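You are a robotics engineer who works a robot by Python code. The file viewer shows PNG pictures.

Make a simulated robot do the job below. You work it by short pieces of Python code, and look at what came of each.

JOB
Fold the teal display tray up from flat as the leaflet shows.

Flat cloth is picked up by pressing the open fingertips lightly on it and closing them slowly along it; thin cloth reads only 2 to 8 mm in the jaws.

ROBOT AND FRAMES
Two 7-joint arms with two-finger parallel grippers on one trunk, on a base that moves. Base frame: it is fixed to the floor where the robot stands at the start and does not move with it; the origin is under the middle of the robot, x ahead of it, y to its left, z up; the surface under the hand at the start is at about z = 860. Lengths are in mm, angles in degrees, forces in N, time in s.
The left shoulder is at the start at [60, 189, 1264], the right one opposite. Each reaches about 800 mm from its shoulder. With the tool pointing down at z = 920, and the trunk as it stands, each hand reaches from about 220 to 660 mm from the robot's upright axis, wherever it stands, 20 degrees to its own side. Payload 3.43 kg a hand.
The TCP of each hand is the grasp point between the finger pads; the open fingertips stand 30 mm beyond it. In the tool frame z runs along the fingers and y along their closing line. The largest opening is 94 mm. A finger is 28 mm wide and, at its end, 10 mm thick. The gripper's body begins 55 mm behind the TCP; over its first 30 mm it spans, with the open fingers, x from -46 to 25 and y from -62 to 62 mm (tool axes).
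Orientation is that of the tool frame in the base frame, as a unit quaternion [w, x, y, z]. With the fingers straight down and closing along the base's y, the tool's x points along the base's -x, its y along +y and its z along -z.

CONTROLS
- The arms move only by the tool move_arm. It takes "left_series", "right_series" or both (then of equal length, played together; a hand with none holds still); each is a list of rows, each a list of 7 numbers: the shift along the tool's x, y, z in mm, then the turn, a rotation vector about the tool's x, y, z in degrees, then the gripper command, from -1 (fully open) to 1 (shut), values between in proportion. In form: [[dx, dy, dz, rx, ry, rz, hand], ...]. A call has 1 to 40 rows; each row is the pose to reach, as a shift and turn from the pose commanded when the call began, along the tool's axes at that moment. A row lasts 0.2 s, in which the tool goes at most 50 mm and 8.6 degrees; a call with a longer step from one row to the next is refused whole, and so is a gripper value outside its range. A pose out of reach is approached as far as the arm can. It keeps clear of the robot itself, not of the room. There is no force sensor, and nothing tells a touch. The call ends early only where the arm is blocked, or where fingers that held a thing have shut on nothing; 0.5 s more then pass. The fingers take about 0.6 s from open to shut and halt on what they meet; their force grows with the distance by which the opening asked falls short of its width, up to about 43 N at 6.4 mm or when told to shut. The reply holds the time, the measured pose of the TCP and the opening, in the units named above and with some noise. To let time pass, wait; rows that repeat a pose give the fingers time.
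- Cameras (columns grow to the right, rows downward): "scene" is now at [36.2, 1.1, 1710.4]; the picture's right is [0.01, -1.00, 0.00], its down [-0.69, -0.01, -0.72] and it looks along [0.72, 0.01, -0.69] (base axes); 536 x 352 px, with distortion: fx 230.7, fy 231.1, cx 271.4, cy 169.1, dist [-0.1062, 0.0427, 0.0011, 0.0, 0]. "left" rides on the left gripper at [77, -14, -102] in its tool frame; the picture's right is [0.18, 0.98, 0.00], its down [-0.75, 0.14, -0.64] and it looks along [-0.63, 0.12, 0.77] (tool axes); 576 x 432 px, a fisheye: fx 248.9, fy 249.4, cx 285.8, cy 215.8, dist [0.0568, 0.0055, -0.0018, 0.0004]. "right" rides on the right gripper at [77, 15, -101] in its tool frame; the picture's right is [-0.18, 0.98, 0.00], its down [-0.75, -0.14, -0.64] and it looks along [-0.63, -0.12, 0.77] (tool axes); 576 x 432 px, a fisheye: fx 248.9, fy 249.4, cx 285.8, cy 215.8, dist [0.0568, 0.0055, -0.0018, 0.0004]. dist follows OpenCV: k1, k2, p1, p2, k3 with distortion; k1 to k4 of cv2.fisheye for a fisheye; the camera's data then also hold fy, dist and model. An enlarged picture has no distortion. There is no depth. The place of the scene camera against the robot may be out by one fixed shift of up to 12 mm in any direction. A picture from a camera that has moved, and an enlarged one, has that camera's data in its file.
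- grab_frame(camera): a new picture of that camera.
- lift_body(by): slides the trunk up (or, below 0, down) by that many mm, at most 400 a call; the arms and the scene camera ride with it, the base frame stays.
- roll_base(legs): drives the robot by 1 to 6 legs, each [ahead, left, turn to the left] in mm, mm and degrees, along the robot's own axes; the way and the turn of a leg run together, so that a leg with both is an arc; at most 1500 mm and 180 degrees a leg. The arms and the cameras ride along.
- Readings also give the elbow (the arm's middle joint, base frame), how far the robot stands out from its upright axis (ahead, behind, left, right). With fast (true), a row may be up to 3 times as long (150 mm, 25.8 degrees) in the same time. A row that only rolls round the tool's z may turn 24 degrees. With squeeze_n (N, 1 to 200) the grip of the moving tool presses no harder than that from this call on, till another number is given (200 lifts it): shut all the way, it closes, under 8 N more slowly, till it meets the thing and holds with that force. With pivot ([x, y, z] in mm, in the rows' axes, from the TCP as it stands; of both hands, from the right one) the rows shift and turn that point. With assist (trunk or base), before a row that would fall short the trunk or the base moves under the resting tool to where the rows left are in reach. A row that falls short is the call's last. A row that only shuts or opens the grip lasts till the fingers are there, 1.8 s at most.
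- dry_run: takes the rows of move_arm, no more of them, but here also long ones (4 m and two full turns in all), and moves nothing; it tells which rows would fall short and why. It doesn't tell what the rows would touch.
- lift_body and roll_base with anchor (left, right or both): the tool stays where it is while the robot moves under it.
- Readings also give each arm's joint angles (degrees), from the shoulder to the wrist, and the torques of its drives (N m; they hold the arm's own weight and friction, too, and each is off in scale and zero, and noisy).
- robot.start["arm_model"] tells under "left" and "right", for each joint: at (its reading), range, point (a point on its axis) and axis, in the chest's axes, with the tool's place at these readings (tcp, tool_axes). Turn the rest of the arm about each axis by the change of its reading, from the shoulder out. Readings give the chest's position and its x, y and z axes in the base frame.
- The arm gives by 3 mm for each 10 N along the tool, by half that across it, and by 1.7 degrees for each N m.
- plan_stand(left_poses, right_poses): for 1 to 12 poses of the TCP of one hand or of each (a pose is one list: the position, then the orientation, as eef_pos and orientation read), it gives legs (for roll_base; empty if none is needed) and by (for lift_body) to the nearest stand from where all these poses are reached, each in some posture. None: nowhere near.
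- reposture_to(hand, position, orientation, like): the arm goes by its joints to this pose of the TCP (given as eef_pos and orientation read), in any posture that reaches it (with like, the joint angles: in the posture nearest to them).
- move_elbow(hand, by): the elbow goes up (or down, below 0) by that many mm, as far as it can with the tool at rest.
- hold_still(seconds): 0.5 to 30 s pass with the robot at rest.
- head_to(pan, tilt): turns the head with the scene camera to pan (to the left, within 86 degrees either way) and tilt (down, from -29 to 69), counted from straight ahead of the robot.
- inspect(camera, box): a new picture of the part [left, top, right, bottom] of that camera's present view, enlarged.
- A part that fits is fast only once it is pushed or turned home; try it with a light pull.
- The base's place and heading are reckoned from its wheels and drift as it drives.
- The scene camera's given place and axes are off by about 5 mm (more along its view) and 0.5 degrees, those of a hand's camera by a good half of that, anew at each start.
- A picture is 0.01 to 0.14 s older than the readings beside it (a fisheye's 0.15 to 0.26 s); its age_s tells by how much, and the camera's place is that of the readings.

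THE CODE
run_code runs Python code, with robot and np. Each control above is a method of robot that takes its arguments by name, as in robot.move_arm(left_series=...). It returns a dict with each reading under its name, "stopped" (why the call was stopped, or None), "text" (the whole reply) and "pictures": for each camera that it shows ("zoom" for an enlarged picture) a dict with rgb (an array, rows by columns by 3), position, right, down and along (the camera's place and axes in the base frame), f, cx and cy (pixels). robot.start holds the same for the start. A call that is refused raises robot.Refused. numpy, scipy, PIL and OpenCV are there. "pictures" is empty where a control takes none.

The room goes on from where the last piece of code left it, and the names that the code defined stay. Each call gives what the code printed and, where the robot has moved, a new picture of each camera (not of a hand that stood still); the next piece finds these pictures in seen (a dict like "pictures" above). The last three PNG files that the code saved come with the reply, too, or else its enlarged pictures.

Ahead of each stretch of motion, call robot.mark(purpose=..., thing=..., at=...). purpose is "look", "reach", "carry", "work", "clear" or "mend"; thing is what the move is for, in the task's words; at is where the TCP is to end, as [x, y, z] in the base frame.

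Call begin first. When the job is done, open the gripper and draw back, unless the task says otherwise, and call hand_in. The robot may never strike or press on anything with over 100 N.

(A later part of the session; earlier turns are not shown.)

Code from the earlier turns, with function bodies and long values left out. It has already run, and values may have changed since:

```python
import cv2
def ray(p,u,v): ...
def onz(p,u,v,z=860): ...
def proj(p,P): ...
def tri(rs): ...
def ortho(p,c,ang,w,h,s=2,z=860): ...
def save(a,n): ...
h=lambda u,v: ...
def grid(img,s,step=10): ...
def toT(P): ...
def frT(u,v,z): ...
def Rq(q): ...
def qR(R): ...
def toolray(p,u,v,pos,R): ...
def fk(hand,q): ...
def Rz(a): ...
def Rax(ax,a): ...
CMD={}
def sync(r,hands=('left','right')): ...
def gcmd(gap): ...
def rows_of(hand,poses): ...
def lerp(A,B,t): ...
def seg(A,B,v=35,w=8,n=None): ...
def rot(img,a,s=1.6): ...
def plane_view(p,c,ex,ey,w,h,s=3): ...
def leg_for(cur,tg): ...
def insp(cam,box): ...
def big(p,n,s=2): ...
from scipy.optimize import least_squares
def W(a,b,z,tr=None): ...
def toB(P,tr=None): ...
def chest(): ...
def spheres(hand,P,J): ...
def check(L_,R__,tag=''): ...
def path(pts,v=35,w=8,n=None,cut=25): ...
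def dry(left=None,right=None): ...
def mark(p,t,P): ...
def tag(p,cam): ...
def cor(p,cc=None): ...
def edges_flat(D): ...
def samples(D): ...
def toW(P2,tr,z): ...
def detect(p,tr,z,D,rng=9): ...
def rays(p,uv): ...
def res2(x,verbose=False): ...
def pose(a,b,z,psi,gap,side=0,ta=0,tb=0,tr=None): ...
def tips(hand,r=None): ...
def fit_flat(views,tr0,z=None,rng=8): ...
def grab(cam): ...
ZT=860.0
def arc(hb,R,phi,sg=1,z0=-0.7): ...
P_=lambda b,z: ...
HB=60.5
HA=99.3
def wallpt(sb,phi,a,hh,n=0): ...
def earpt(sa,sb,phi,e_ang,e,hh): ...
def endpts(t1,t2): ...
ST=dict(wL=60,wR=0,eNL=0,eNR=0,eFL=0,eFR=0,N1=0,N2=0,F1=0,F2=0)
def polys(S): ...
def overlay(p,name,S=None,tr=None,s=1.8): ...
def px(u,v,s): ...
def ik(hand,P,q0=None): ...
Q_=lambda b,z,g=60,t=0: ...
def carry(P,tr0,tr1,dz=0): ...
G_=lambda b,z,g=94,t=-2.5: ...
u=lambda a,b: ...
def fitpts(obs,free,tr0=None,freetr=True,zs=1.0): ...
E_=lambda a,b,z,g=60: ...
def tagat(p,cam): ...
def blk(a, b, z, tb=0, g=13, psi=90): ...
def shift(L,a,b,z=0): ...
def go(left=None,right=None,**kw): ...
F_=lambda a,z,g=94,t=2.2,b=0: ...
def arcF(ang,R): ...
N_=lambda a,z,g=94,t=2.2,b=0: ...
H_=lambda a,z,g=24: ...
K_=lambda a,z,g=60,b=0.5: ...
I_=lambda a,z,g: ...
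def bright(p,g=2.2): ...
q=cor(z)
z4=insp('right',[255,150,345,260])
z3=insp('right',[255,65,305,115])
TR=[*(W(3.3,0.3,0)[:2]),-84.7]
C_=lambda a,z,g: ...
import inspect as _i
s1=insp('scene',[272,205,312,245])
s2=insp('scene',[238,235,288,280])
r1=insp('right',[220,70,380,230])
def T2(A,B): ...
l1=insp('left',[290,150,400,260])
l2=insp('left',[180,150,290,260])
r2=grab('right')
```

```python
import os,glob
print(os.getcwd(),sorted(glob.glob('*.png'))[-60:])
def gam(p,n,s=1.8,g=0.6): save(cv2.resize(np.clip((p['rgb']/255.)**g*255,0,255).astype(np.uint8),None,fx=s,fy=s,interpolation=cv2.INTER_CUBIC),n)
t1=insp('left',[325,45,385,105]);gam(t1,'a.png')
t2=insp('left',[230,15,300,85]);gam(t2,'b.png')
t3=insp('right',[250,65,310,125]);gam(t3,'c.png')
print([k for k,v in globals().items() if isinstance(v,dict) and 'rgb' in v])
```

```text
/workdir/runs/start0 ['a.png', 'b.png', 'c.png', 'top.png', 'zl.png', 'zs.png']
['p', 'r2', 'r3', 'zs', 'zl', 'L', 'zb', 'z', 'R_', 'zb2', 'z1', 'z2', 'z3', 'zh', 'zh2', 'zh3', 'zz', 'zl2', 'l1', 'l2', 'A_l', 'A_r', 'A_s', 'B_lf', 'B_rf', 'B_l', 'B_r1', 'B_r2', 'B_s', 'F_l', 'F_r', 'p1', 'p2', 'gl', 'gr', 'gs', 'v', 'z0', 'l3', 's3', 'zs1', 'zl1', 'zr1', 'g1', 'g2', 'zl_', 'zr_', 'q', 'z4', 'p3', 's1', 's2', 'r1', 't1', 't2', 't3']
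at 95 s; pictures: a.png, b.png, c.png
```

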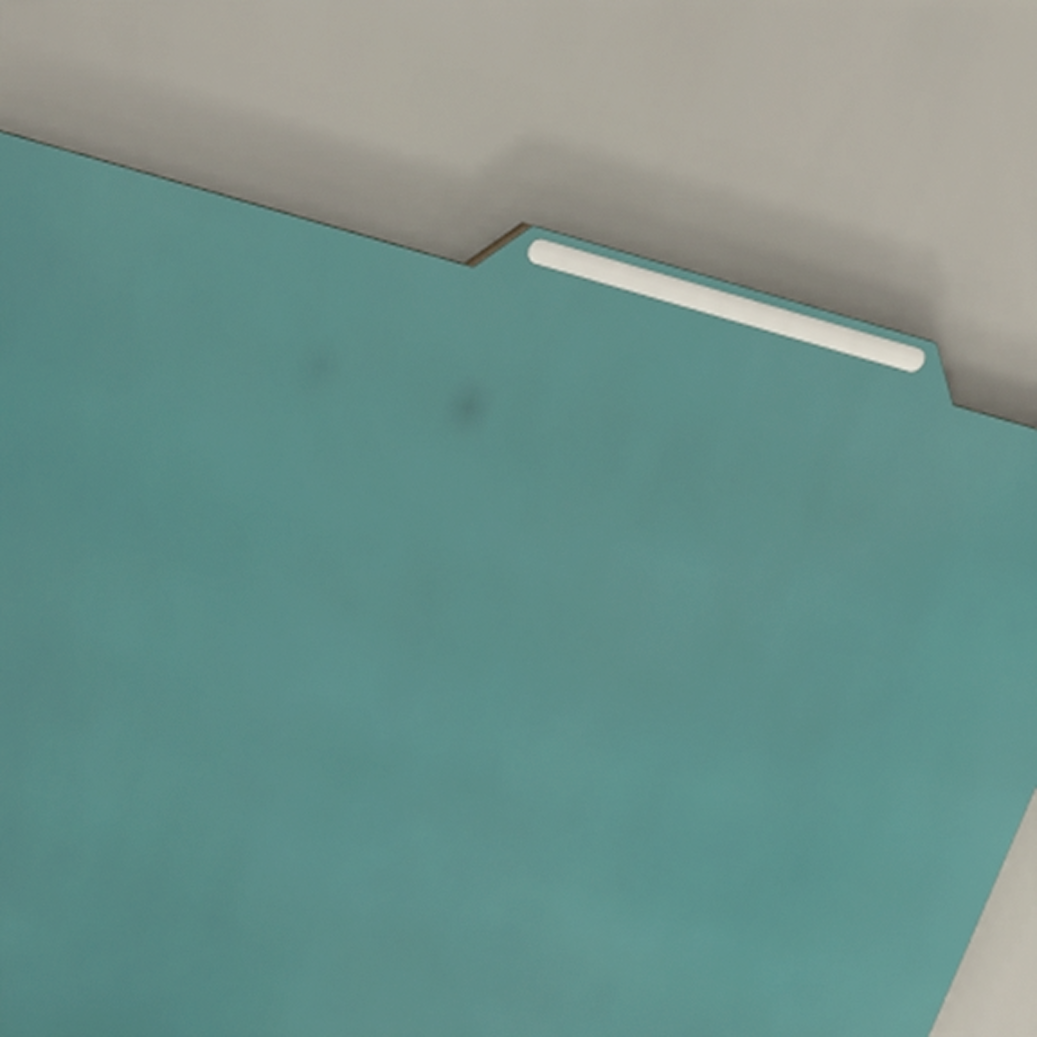

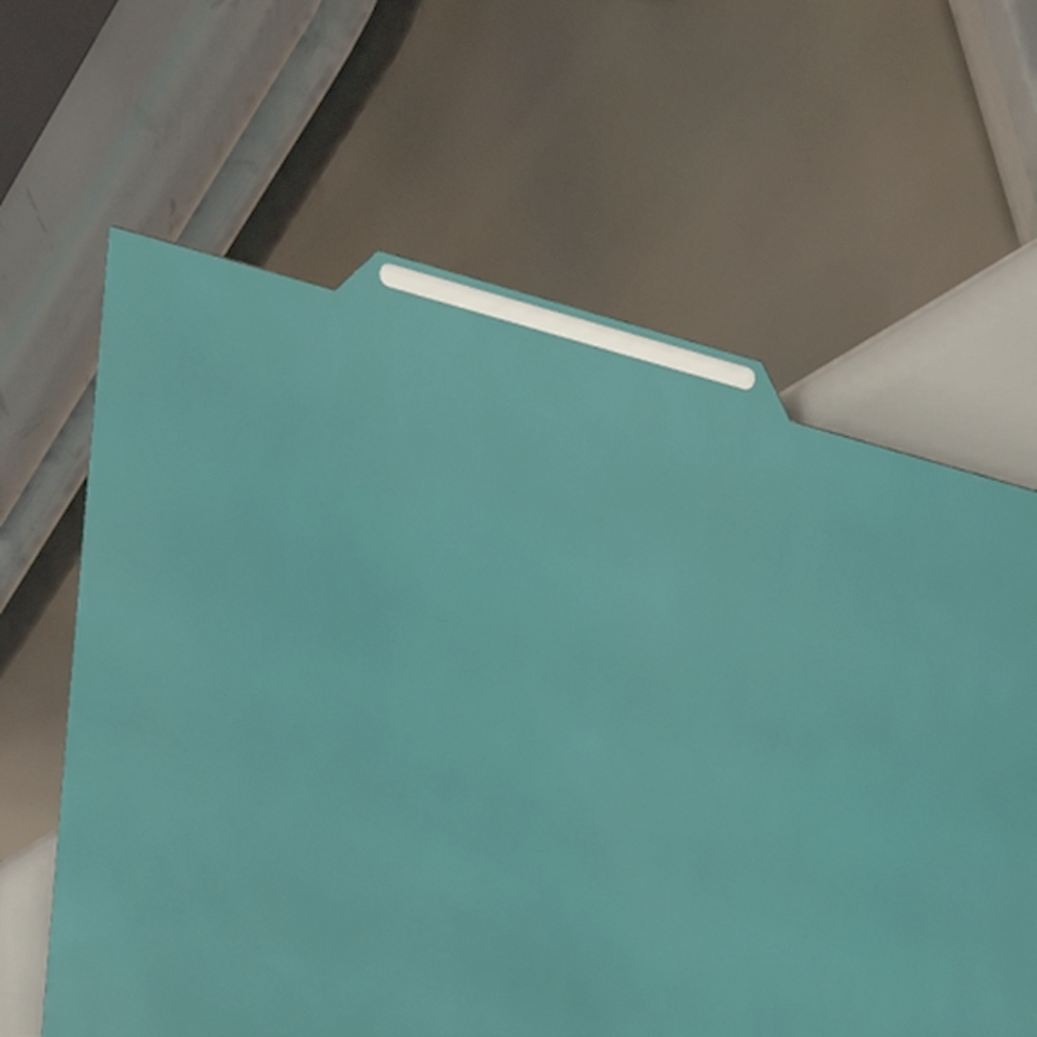

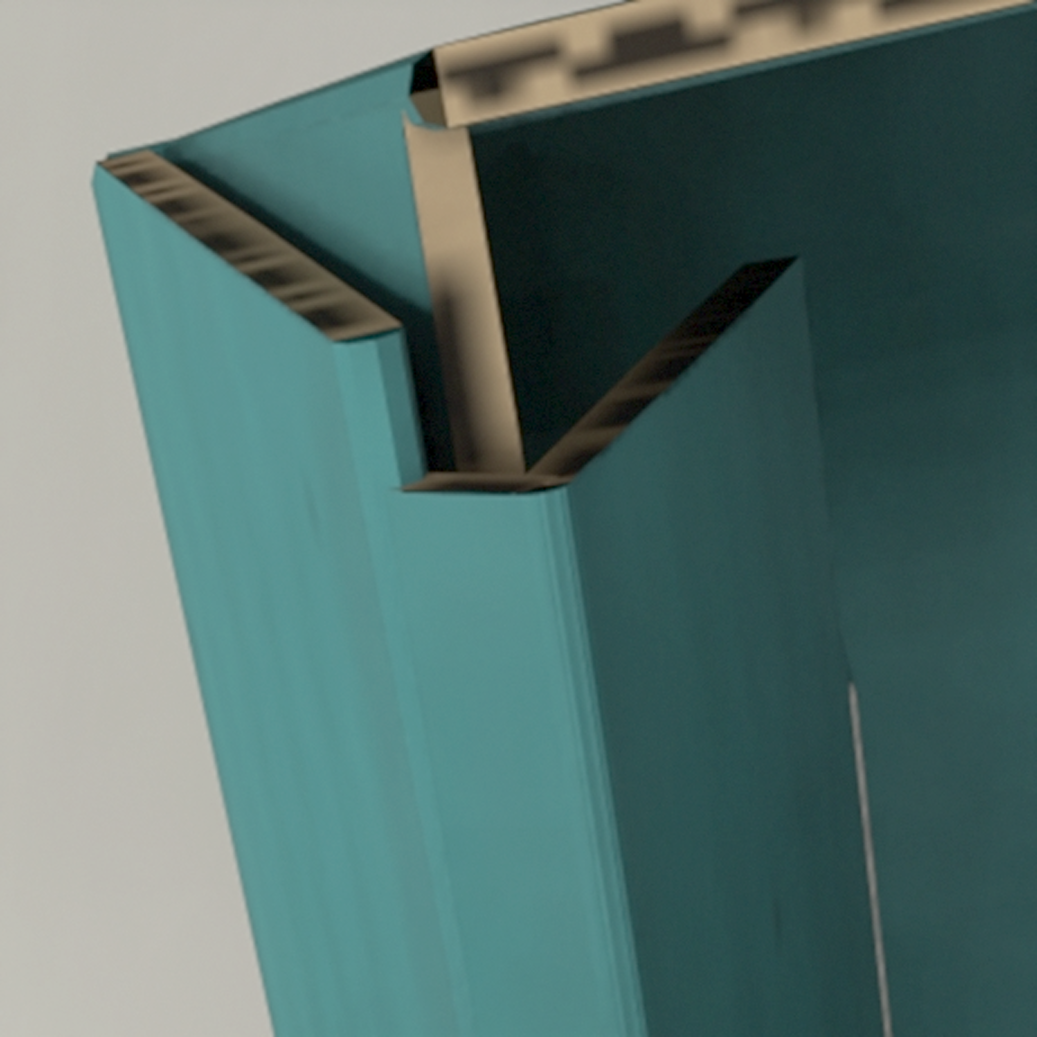

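```python
def R6(x): return Rz(x[3])@Rax([0,1,0],-x[4])@Rax([1,0,0],x[5])
def W6(x,v): return np.array([x[0],x[1],ZT+x[2]])+R6(x)@np.array(v,float)
obs=[(s2,(431,359),(-95,-18.7,1.6)),(s2,(475,438),(-95,-43.7,1.6)),(s2,(497,492),(-99.3,-61.3,0.8)),(s1,(722,533),(100,-61.3,0.8)),(t3,(97,165),(100,-61.3,1.2)),
     (l2,(476,166),(-96.9,-43.7,1.6)),(l2,(471,207),(-93.2,-43.7,1.6)),(l2,(778,265),(-93.2,-18.7,1.6)),(l1,(452,402),(-93.2,43.7,1.6)),(l1,(636,385),(-99.3,61,1.6))]
def f(x):
    o=[]
    for p,uv,v in obs:
        o_,d=ray(cor(p),*u(*uv));o.append(np.cross(W6(x,v)-o_,d))
    # far hinge line in close-up
    for uv in ((95,185),(274,1036)):
        o_,d=ray(cor(t3),*u(*uv));A=W6(x,(100.1,0,0.8));dv=R6(x)[:,1];n=np.cross(d,dv);o.append([3*(A-o_)@n/np.linalg.norm(n)])
    o_,d=ray(cor(r1),*u(420,1036));A=W6(x,(100.1,0,0.8));dv=R6(x)[:,1];n=np.cross(d,dv);o.append([3*(A-o_)@n/np.linalg.norm(n)])
    return np.concatenate(o)
s=least_squares(f,[TR[0],TR[1],24,TR[2],14,0]);X6=s.x;print(X6.round(2).tolist(),np.abs(s.fun).max())
print('near hinge',toB(W6(X6,(-99.3,0,0))),'far hinge',toB(W6(X6,(99.3,0,0))))
def onb(p,uv,b,x):
    o_,d=ray(cor(p),*u(*uv));Rm=R6(x);o2=Rm.T@(o_-W6(x,(0,0,0)));d2=Rm.T@d
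    return (o2+d2*(b-o2[1])/d2[1]).round(2).tolist()
for b in (-57,-58):
  print(b)
  for n,uv in (('rim out top',(402,489)),('rim out bot',(427,472)),('rim in top',(535,491)),('rim in bot',(527,472)),('inner top in',(570,483)),('inner bot in',(800,256)),('inner bot out',(745,263))): print(n,onb(t3,uv,b,X6))
for n,uv in (('outer top out',(335,341)),('outer top in',(402,325)),('outer bot out',(98,163)),('outer bot in',(150,151))): print(n,onb(t3,uv,-61.2,X6))
for nm in ('z1','z2','z3','z4','q'):
    p=globals()[nm];print(nm,p.get('cam'),np.round(toB(p['position']),0),round(p['f']))
```

```text
[699.58, 46.81, 21.49, -86.22, 13.44, -0.93] 2.038730495213997
near hinge [-99.9   6.1  -1.6] far hinge [93.2  1.  44.6]
-57
rim out top [96.93, -57.0, 35.77]
rim out bot [95.95, -57.0, 34.51]
rim in top [93.96, -57.0, 39.44]
rim in bot [93.66, -57.0, 37.17]
inner top in [92.99, -57.0, 39.47]
inner bot in [80.08, -57.0, 17.62]
inner bot out [81.67, -57.0, 16.75]
-58
rim out top [97.66, -58.0, 40.43]
rim out bot [96.73, -58.0, 39.22]
rim in top [94.83, -58.0, 43.93]
rim in bot [94.54, -58.0, 41.77]
inner top in [93.9, -58.0, 43.96]
inner bot in [81.56, -58.0, 23.09]
inner bot out [83.09, -58.0, 22.26]
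outer top out [98.3, -61.2, 37.72]
outer top in [96.46, -61.2, 37.67]
outer bot out [99.61, -61.2, -1.28]
outer bot in [97.73, -61.2, -1.33]
z1 None [ 159. -495.  463.] 398
z2 right [100. -78. 198.] 1000
z3 right [ 84. -78. 132.] 2149
z4 right [ 85. -79. 138.] 1265
q right [ 88. -76. 137.] 920
at 95 s; pictures: none, as the robot has not moved
```

```python
gam(z3,'a.png',1.5);gam(z4,'b.png',1.5);gam(q,'c.png',1.5)
```

```text
at 95 s; pictures: a.png, b.png, c.png
```

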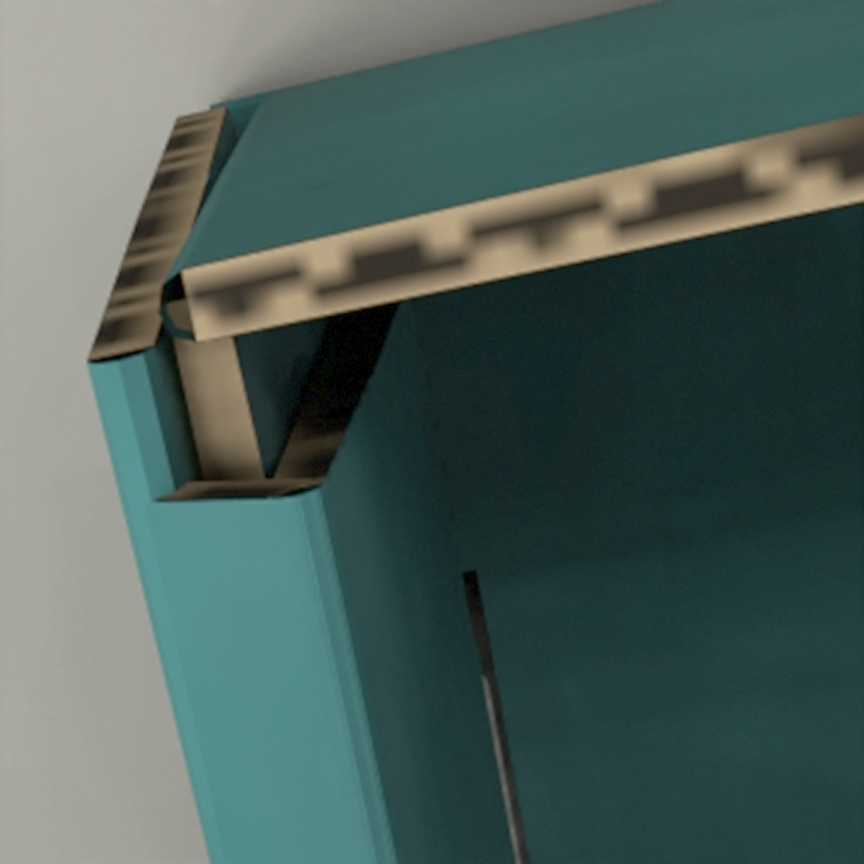

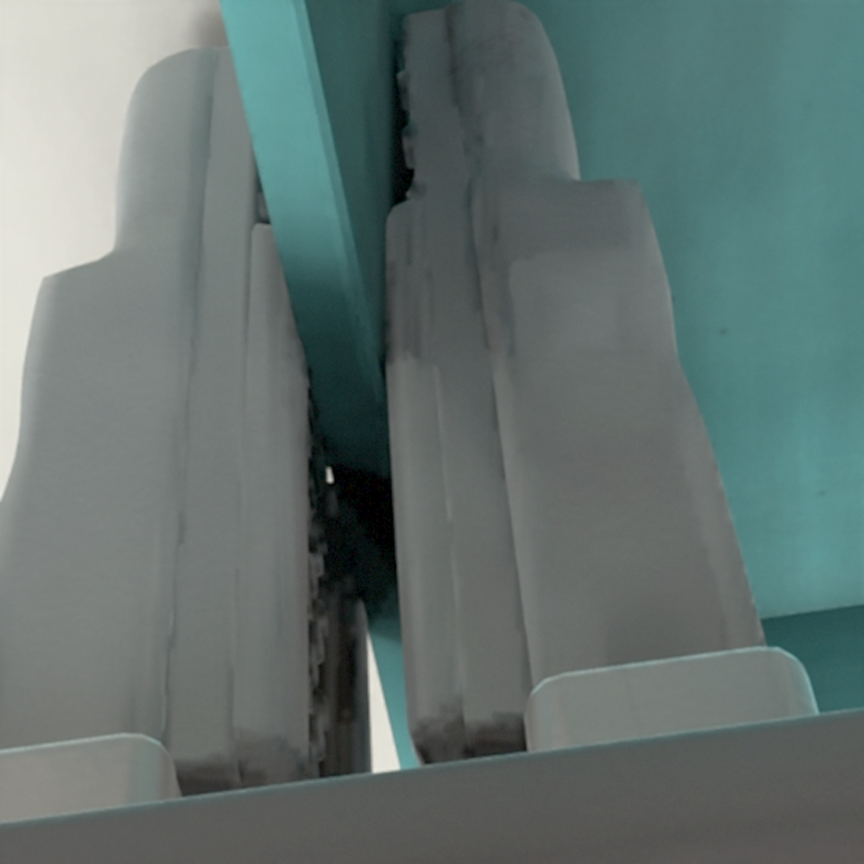

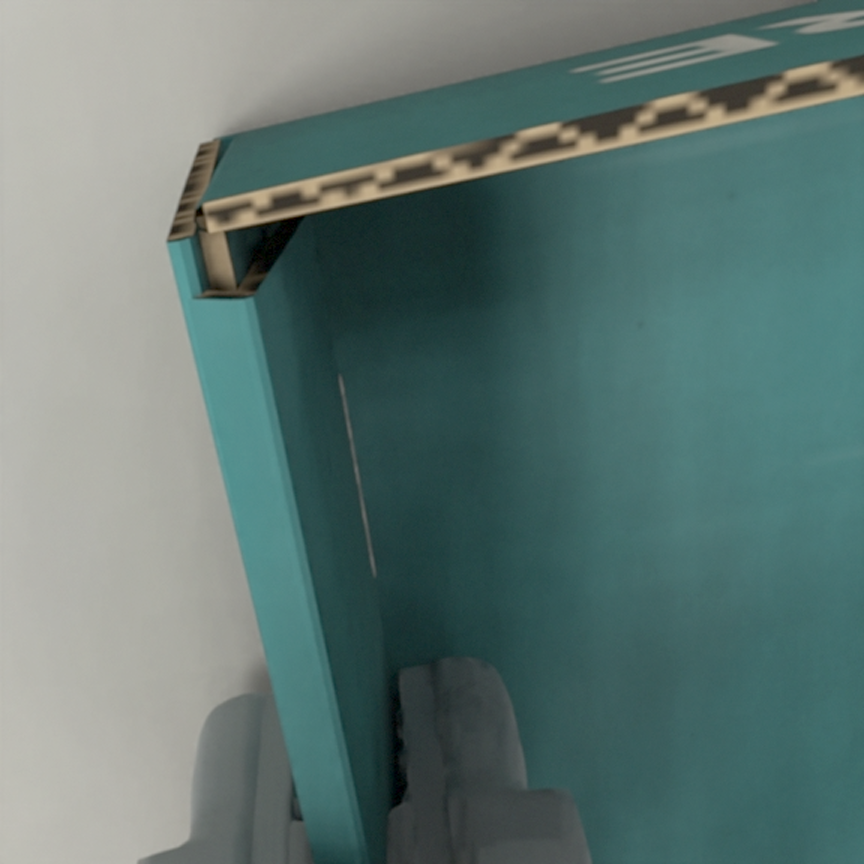

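```python
nh=W6(X6,(-99.3,0,0));yaw=X6[3]
c=nh+Rz(yaw)@np.array([99.3,0,0]);TR=[float(c[0]),float(c[1]),float(yaw)]
print(TR,tips('right'),tips('left'))
def tipc(h): return toB(CMD[h][0]+CMD[h][1]@[0,0,30])
print(tipc('right'),tipc('left'))
Rr=[]
for th in (11,8,5,2.2,0):
    t=np.radians(th);a=-99.3+191.2*np.cos(t)-11.9*np.sin(t);z=191.2*np.sin(t)+11.9*np.cos(t)-1.6*th/13.4
    Rr.append(C_(a,z,24))
Rr[-1]=C_(90.5,12,36)
Rr+=[C_(89,14,36),C_(91,22,36),C_(95,30,24)]
L0=CMD['left']
Ll=[(L0[0]+[0,0,dz],L0[1],L0[2]) for dz in (0.5,2,4,7,12,18,24,28)]
check(Ll[-1],Rr[4]);dry(Ll,Rr)
```

```text
[699.7613803805112, 44.097044799371744, -86.21868381077702] [array([71.9, -2.1, 54.4]), array([96. , -1.5, 54.4])] [array([-113.7,   10.2,   34.4]), array([-112.9,  -21.6,   34.2])]
[79.7 -0.6 53.2] [-113.9   -6.3   33.5]
 arms 94 (39, 46) leaflet 112 wall 64 L [-20.  39.  33.  92.   0.  16. -36.] 0 R [-10.  64.  20.  66.  -0.  30. -22.] 0
dry: every row is in reach
at 95 s; pictures: scene
```

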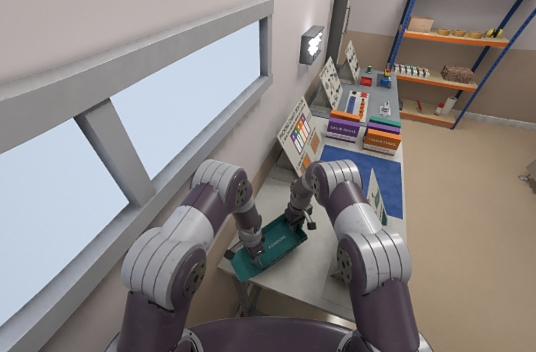

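```python
Rr=shift(Rr,-1,-0.7)
mark('mend','display tray: far end back on the table',Rr[-1]);go(Ll,Rr)
print(tips('right'),tips('left'))
import time
time.sleep(0.3)
s1=insp('scene',[228,200,338,290]);r1=insp('right',[220,60,380,220]);gam(s1,'a.png');gam(r1,'b.png')
```

```text
left [686.9, 156.6, 951.3] err [ 0.9 -0.7 -0.2] [-0.3 -0.2 -0. ] gap 31.8 q [-19.8, 39.0, 32.0, 93.5, 0.0, 15.1, -36.3] tau [-0.1, -12.17, -11.16, -1.09, -0.21, -0.2, 0.03]
right [704.6, -49.6, 919.5] err [-1.2 -1.9  1.3] [ 0.3  0.  -0.2] gap 24.6 q [-9.7, 60.2, 19.7, 69.2, 0.6, 30.8, -23.2] tau [0.67, -15.19, -7.03, -3.06, 0.07, -0.02, 0.02]
t 96.8 chest [299.8, 296.3, 1267.0]
[array([81.3, -1.3, 29.6]), array([105.9,  -1.4,  29.4])] [array([-113.3,   10.6,   61.3]), array([-112.5,  -21.2,   61.3])]
at 97 s; pictures: scene, right, left, a.png, b.png
```

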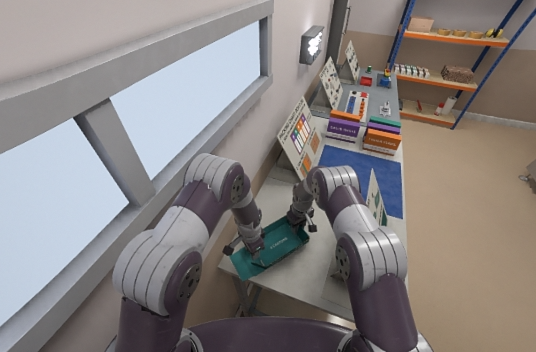

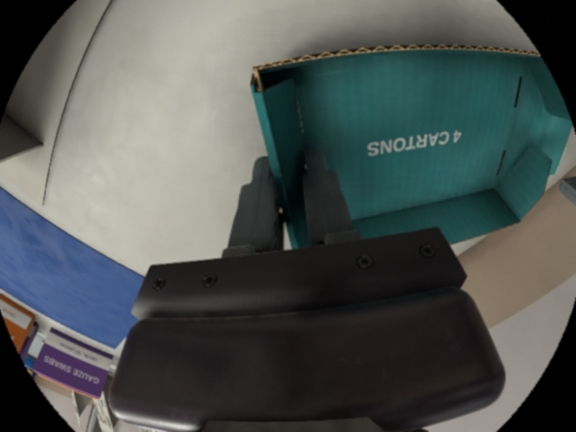

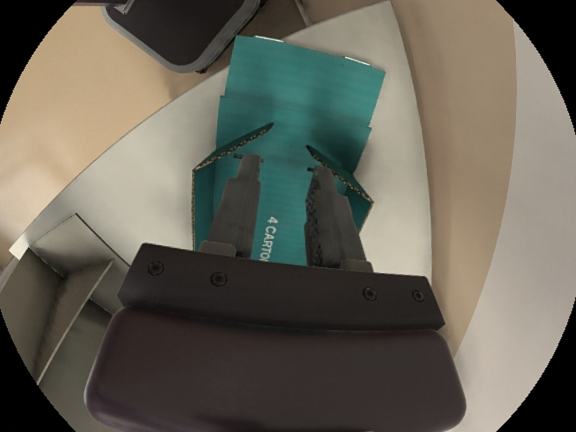

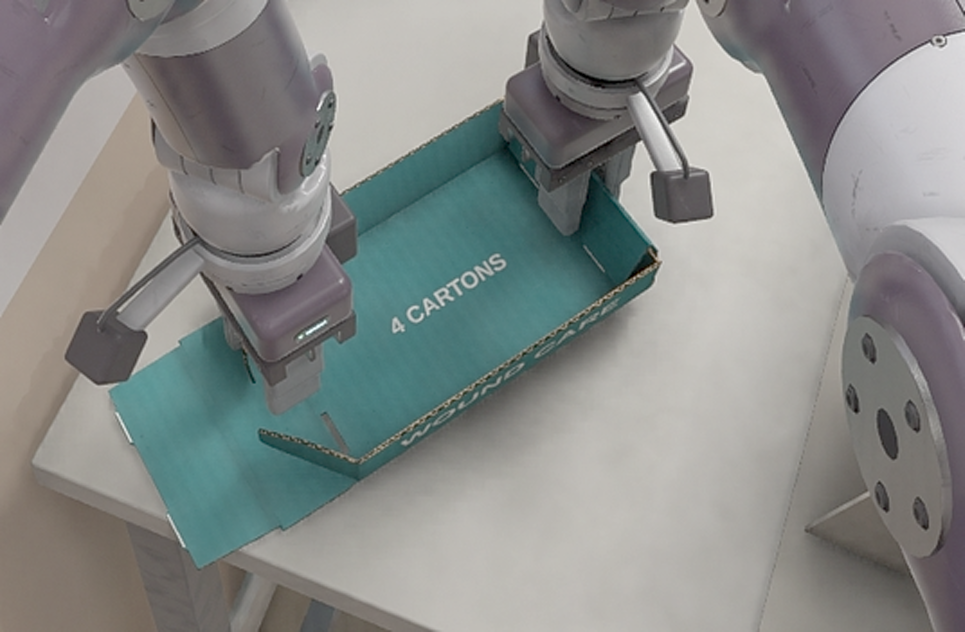

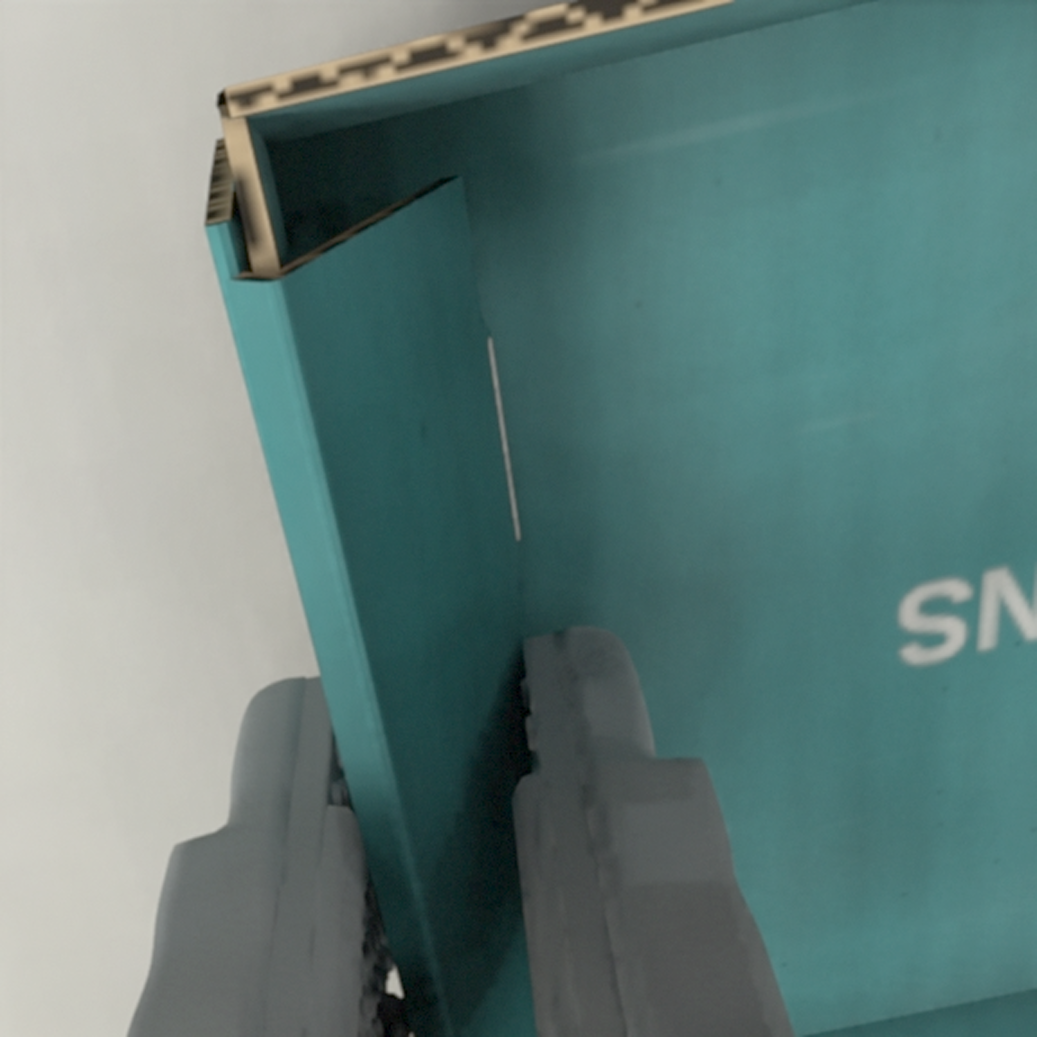

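```python
s1=insp('scene',[280,212,320,250]);r1=insp('right',[220,60,380,220]);s2=insp('scene',[238,235,288,283]);gam(s1,'a.png');gam(r1,'b.png');gam(s2,'c.png')
```

```text
at 97 s; pictures: a.png, b.png, c.png
```

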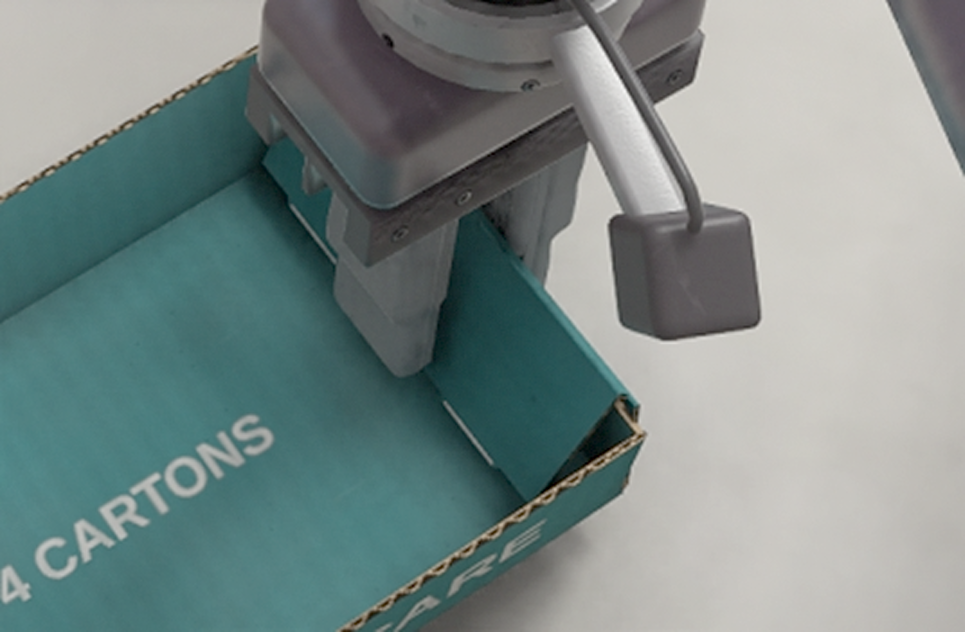

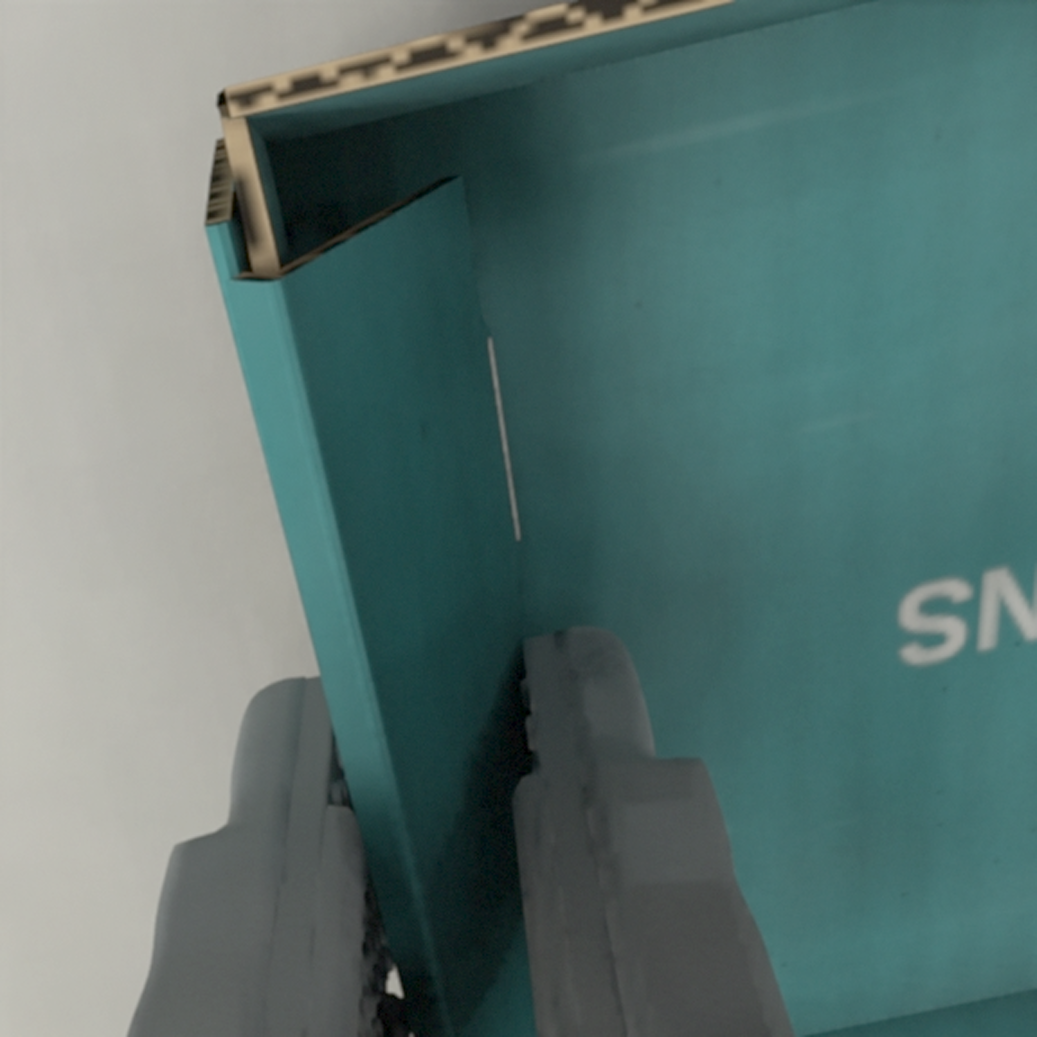

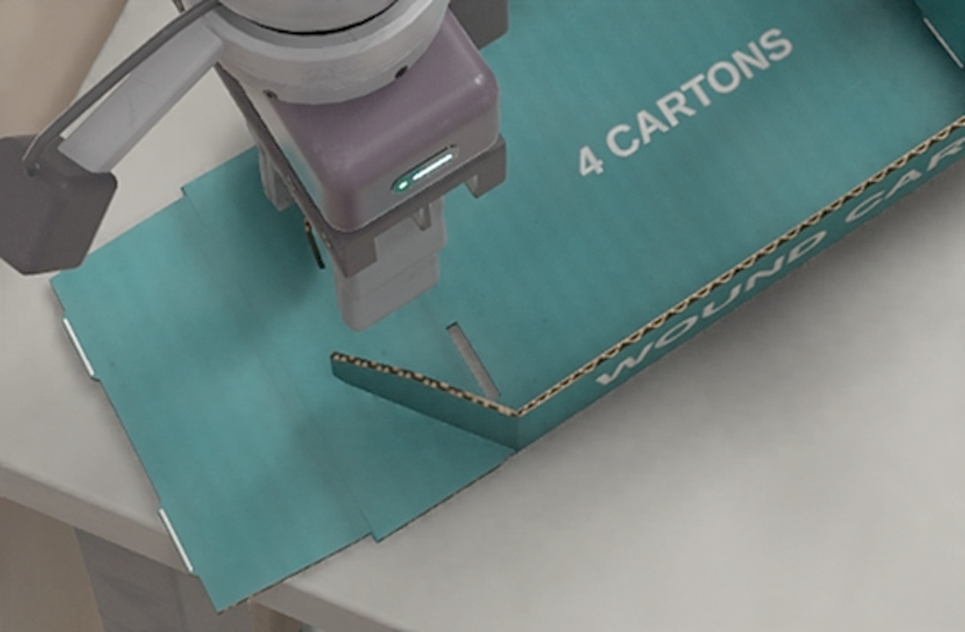

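```python
print('wall top far',T2((s1,(643,433)),(r1,(228,102))))
print('outer top corner',T2((s1,(636,403)),(r1,(215,223))))
print('floor corner far',T2((s1,(627,485)),(r1,(220,141))))
print('tab outer',T2((s1,(493,464)),(r1,(490,338))))
print('tab inner',T2((s1,(444,402)),(r1,(518,540))))
print('rim inner corner',T2((s1,(618,397)),(r1,(280,277))))
print('rim outer corner',T2((s1,(629,394)),(r1,(233,277))))
for n,uv in (('near corner',(517,452)),('slot in',(452,326)),('slot out',(496,397)),('flap c',(378,541)),('flap c',(182,188)),('tab',(163,510)),('tab',(192,570)),('tab',(65,320)),('tab',(92,375))):
    print(n,toB(onz(cor(s2),*u(*uv),z=861.5)).round(1))
```

```text
wall top far (array([ 98. , -66.8,  58.3]), array([0.4, 0.4]))
outer top corner (array([100.3, -61. ,  61. ]), array([0.4, 0.4]))
floor corner far (array([104.7, -60.6,  17.8]), array([0.4, 0.4]))
tab outer (array([ 83.3, -38.1,  12.8]), array([0.4, 0.4]))
tab inner (array([ 83.6, -17.5,  11.7]), array([0.1, 0.1]))
rim inner corner (array([ 96.9, -57.8,  62.5]), array([0.8, 0.8]))
rim outer corner (array([100.1, -58.2,  61.3]), array([0.8, 0.8]))
near corner [-92.7 -60.6   1.5]
slot in [-90.  -19.3   1.5]
slot out [-89.8 -44.    1.5]
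flap c [-138.2  -61.     1.5]
flap c [-138.    61.1    1.5]
tab [-185.2  -21.6    1.5]
tab [-185.5  -40.4    1.5]
tab [-185.4   42.6    1.5]
tab [-185.7   23.6    1.5]
at 97 s; pictures: none, as the robot has not moved
```

```python
l1=insp('left',[215,110,385,230]);r2=insp('right',[245,130,335,220]);s3=insp('scene',[290,222,308,238])
gam(l1,'a.png');gam(r2,'b.png',g=0.5);gam(s3,'c.png',g=0.5)
for p,uv in ((s1,(432,362)),(r1,(523,640))): pass
print('inner tip corner',T2((s1,(432,362)),(r1,(523,640))))
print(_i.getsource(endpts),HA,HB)
```

```text
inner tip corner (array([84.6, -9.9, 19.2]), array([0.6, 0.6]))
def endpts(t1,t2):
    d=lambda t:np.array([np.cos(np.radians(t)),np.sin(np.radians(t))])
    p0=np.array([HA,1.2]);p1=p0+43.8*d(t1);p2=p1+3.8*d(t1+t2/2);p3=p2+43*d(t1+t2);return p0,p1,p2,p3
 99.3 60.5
at 97 s; pictures: a.png, b.png, c.png
```

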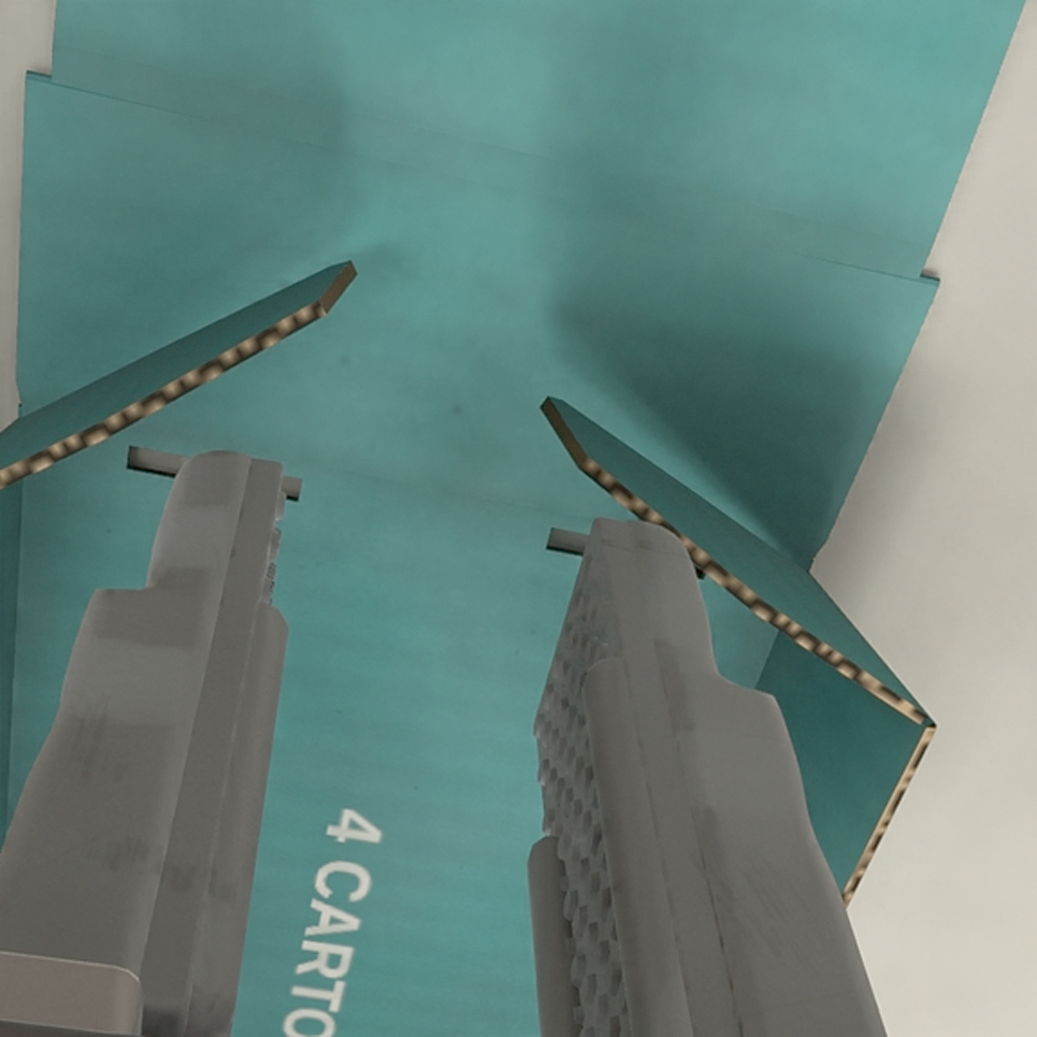

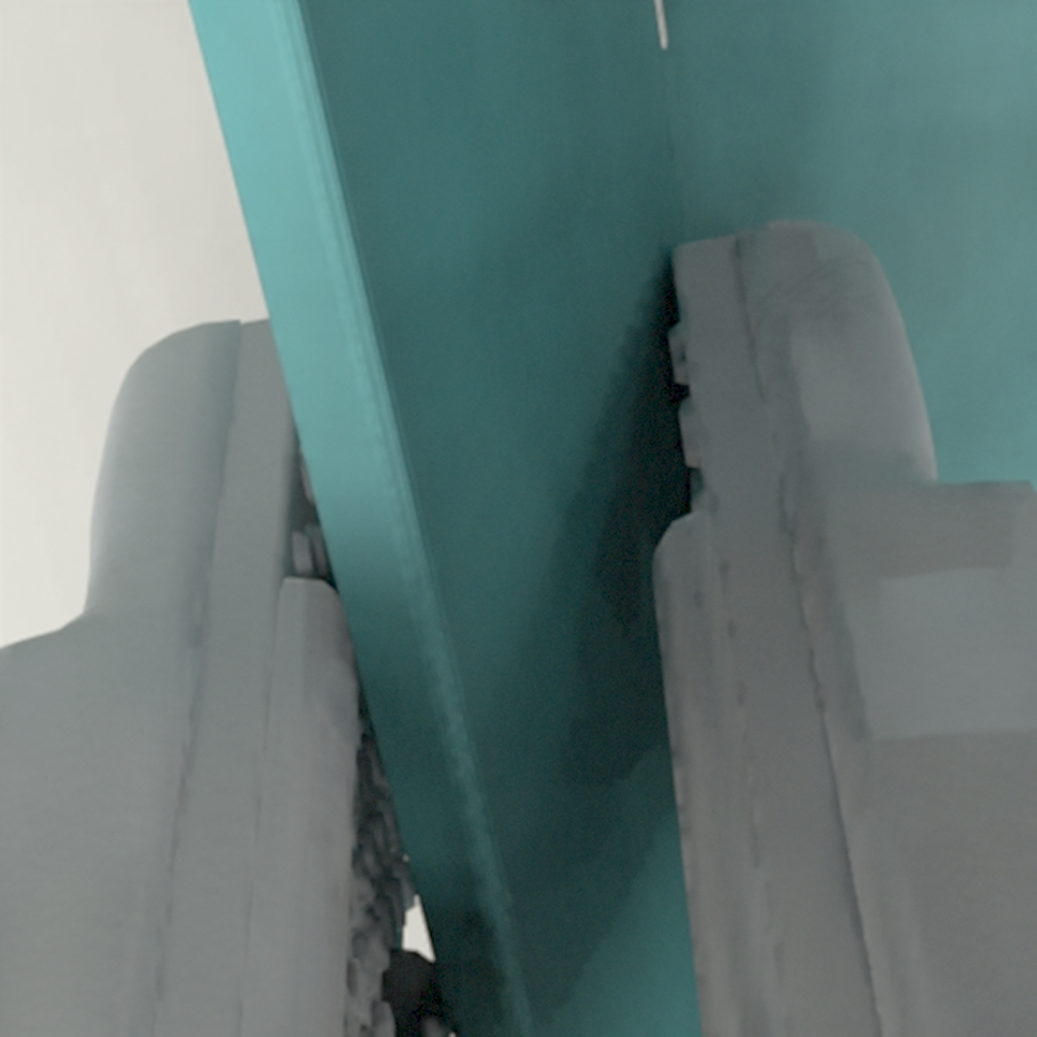

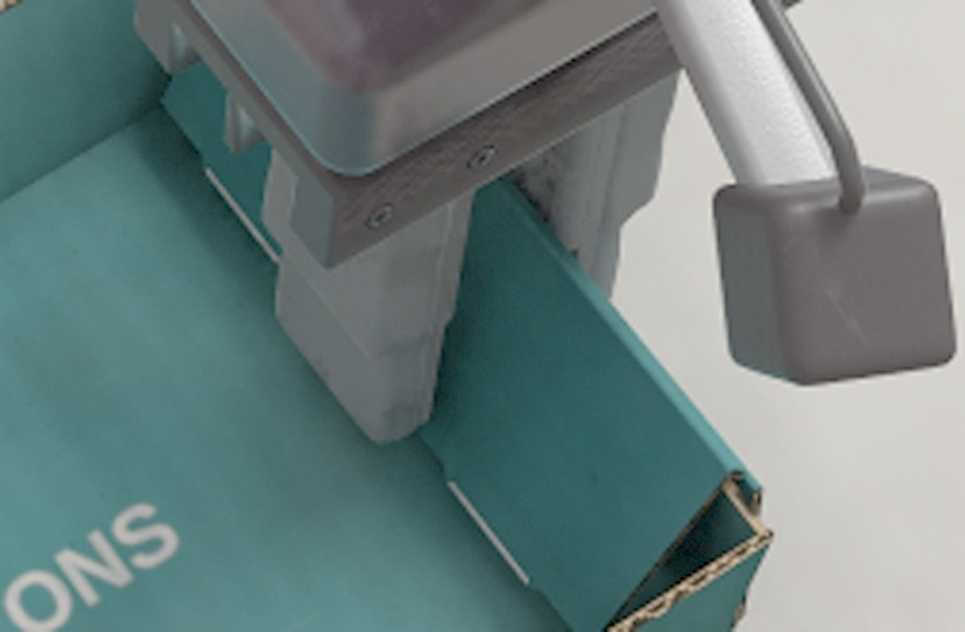

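```python
c=W(5.7,0.2,0);TR=[float(c[0]),float(c[1]),TR[2]]
M_=lambda a,z,g=30,psi=90:pose(a+1,0,z-1,psi,g)
Ll=path([CMD['left'],M_(-62,50,30,50),M_(-45,12,30,90)],v=25,w=8.3,cut=20)+[M_(-45,6),M_(-45,2),M_(-45,-1.5)]
for k in (3,6,len(Ll)-1): check(Ll[k],CMD['right'])
print(len(Ll),[toB(p[0]+p[1]@[0,0,30]).round().tolist() for p in Ll])
if dry(Ll):
    mark('reach','display tray floor, to hold it down',Ll[-1]);go(Ll)
    print(tips('right'),tips('left'))
    s1=insp('scene',[228,200,338,290]);r1=insp('right',[220,60,380,220]);gam(s1,'a.png');gam(r1,'b.png')
```

```text
arms 34 (37, 46) leaflet 113 wall 72 L [-23.  44.  32.  83.  -0.  21.  -1.] 0 R [-10.  61.  20.  68.  -0.  31. -22.] 0
 arms 5 (37, 46) leaflet 113 wall 72 L [-24.  48.  32.  76.  -0.  24.  24.] 0 R [-10.  61.  20.  68.  -0.  31. -22.] 0
 arms 7 (37, 41) leaflet 113 wall 72 L [-25.  56.  32.  67.  -0.  24.  58.] 0 R [-10.  61.  20.  68.  -0.  31. -22.] 0
14 [[-110.0, -5.0, 59.0], [-100.0, -4.0, 57.0], [-90.0, -3.0, 55.0], [-81.0, -2.0, 53.0], [-72.0, -1.0, 50.0], [-65.0, -1.0, 46.0], [-59.0, -0.0, 40.0], [-54.0, -0.0, 34.0], [-51.0, 0.0, 26.0], [-47.0, 0.0, 19.0], [-44.0, 0.0, 11.0], [-44.0, 0.0, 5.0], [-44.0, 0.0, 1.0], [-44.0, 0.0, -2.0]]
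dry: every row is in reach
STOPPED time_s: 97.9
left_eef_pos: [688.0, 149.5, 949.0]
left_orientation: [0.002, 0.634, 0.774, -0.001]
left_finger_gap: 31.8
left_joint angles: [-20.4, 40.2, 31.3, 92.0, -0.2, 16.2, -29.3]
left_joint torques: [0.06, -12.85, -11.39, -0.99, -0.14, -0.15, -0.05]
left_elbow: [611.4, 233.4, 1406.5]
right_eef_pos: [704.6, -49.8, 919.5]
right_orientation: [-0.001, -0.032, 0.999, 0.002]
right_finger_gap: 24.1
right_joint angles: [-9.8, 60.4, 19.5, 69.0, 0.1, 31.3, -22.6]
right_joint torques: [0.19, -15.36, -7.24, -3.38, 0.01, -0.02, 0.01]
right_elbow: [542.4, 8.2, 1340.7]
left joints allow a turn about the tool's z of: [140.0, -200.0]
trunk travel left (down, up): [-839.0, 151.0]
robot x, y, heading: [298.7, 294.6, -28.7]
stands out: [573.0, 264.0, 273.0, 265.0]
chest position: [299.8, 296.0, 1267.0]
chest axes: [[0.8774, -0.4797, -0.0025], [0.4797, 0.8774, 0.0004], [0.002, -0.0015, 1.0]]
head pan, tilt: [0.5, 43.5]
stopped in row 1 (right hand): the held thing left the tool; the commanded pose is now the measured one
[array([76.1, -1.6, 29.5]), array([100.2,  -1.6,  29.5])] [array([-113.6,   10.8,   59. ]), array([-109.4,  -20.7,   59. ])]
at 98 s; pictures: scene, left, a.png, b.png
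```

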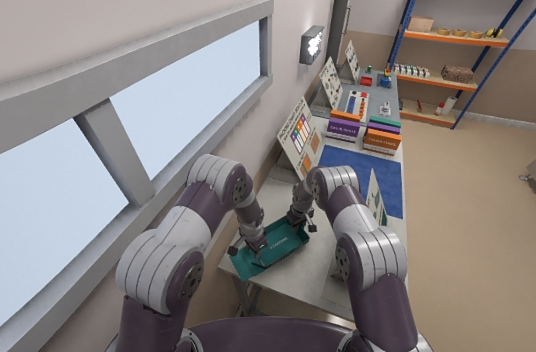

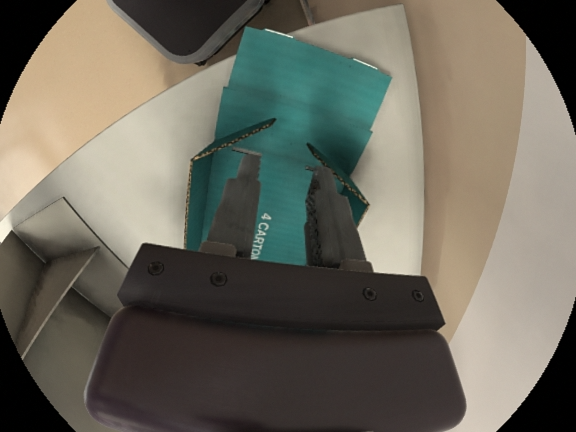

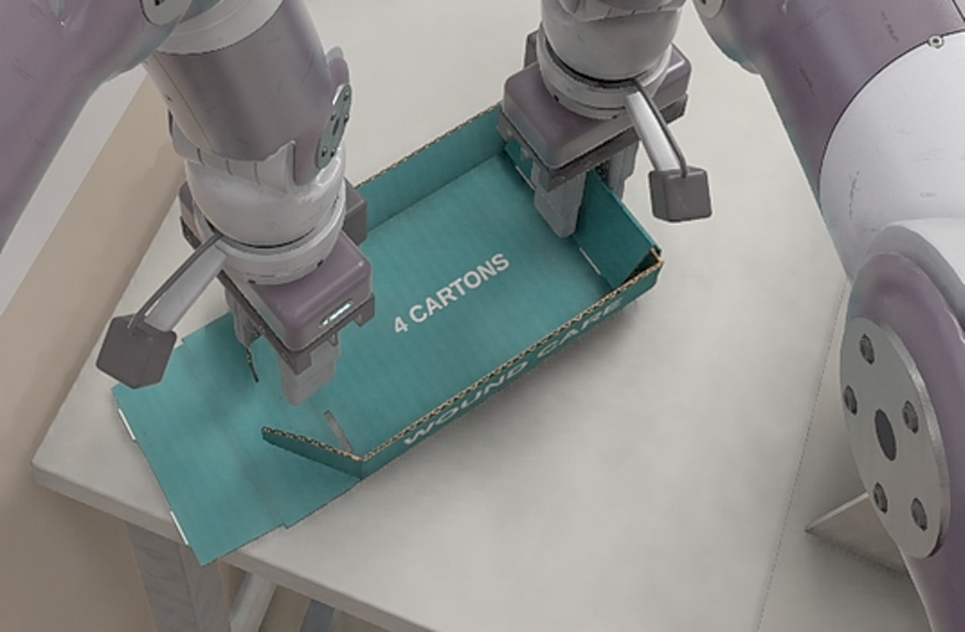

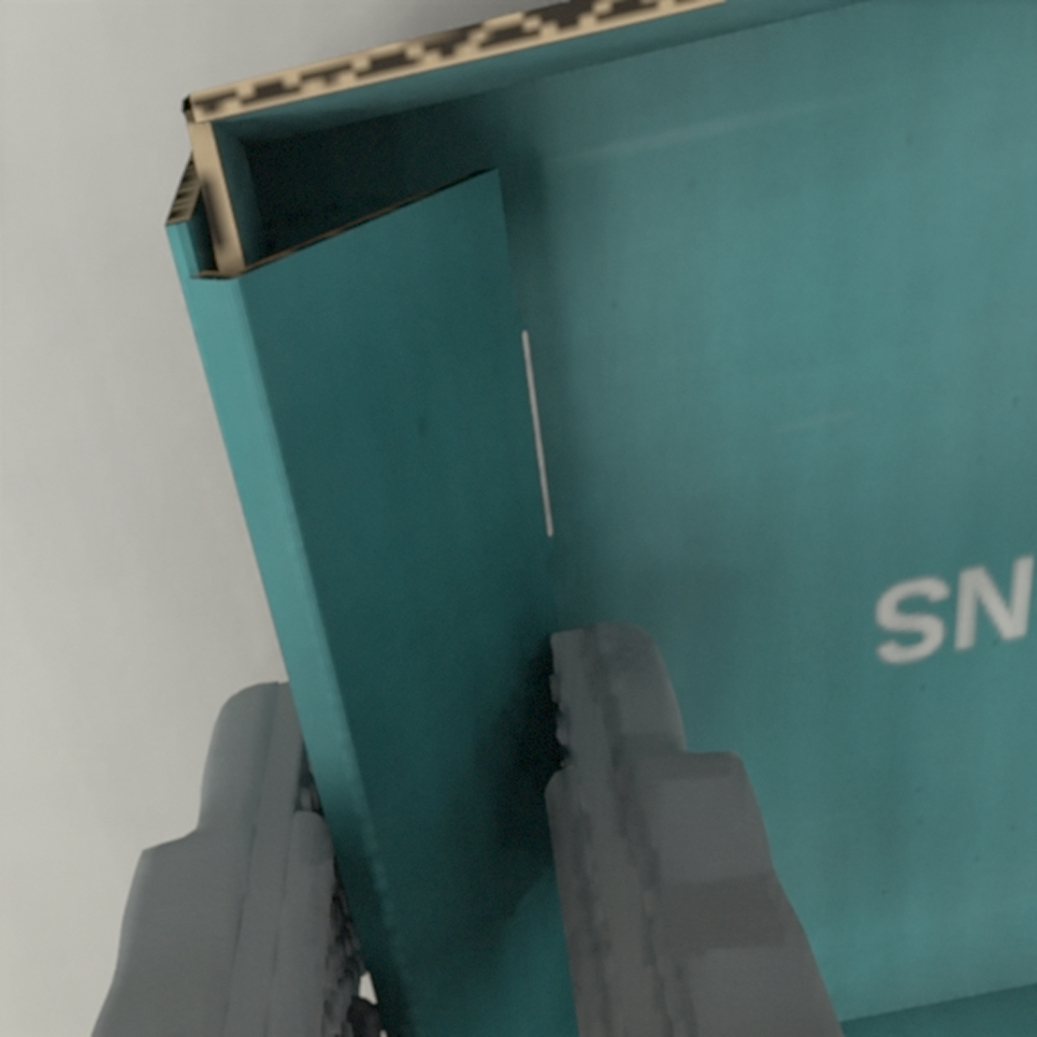

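```python
s1=insp('scene',[280,212,320,250]);r1=insp('right',[220,60,380,220]);gam(s1,'a.png');gam(r1,'b.png')
rr=robot.grab_frame(camera='left');print(rr['text'][:900])
```

```text
taken
at 98 s; pictures: a.png, b.png
```

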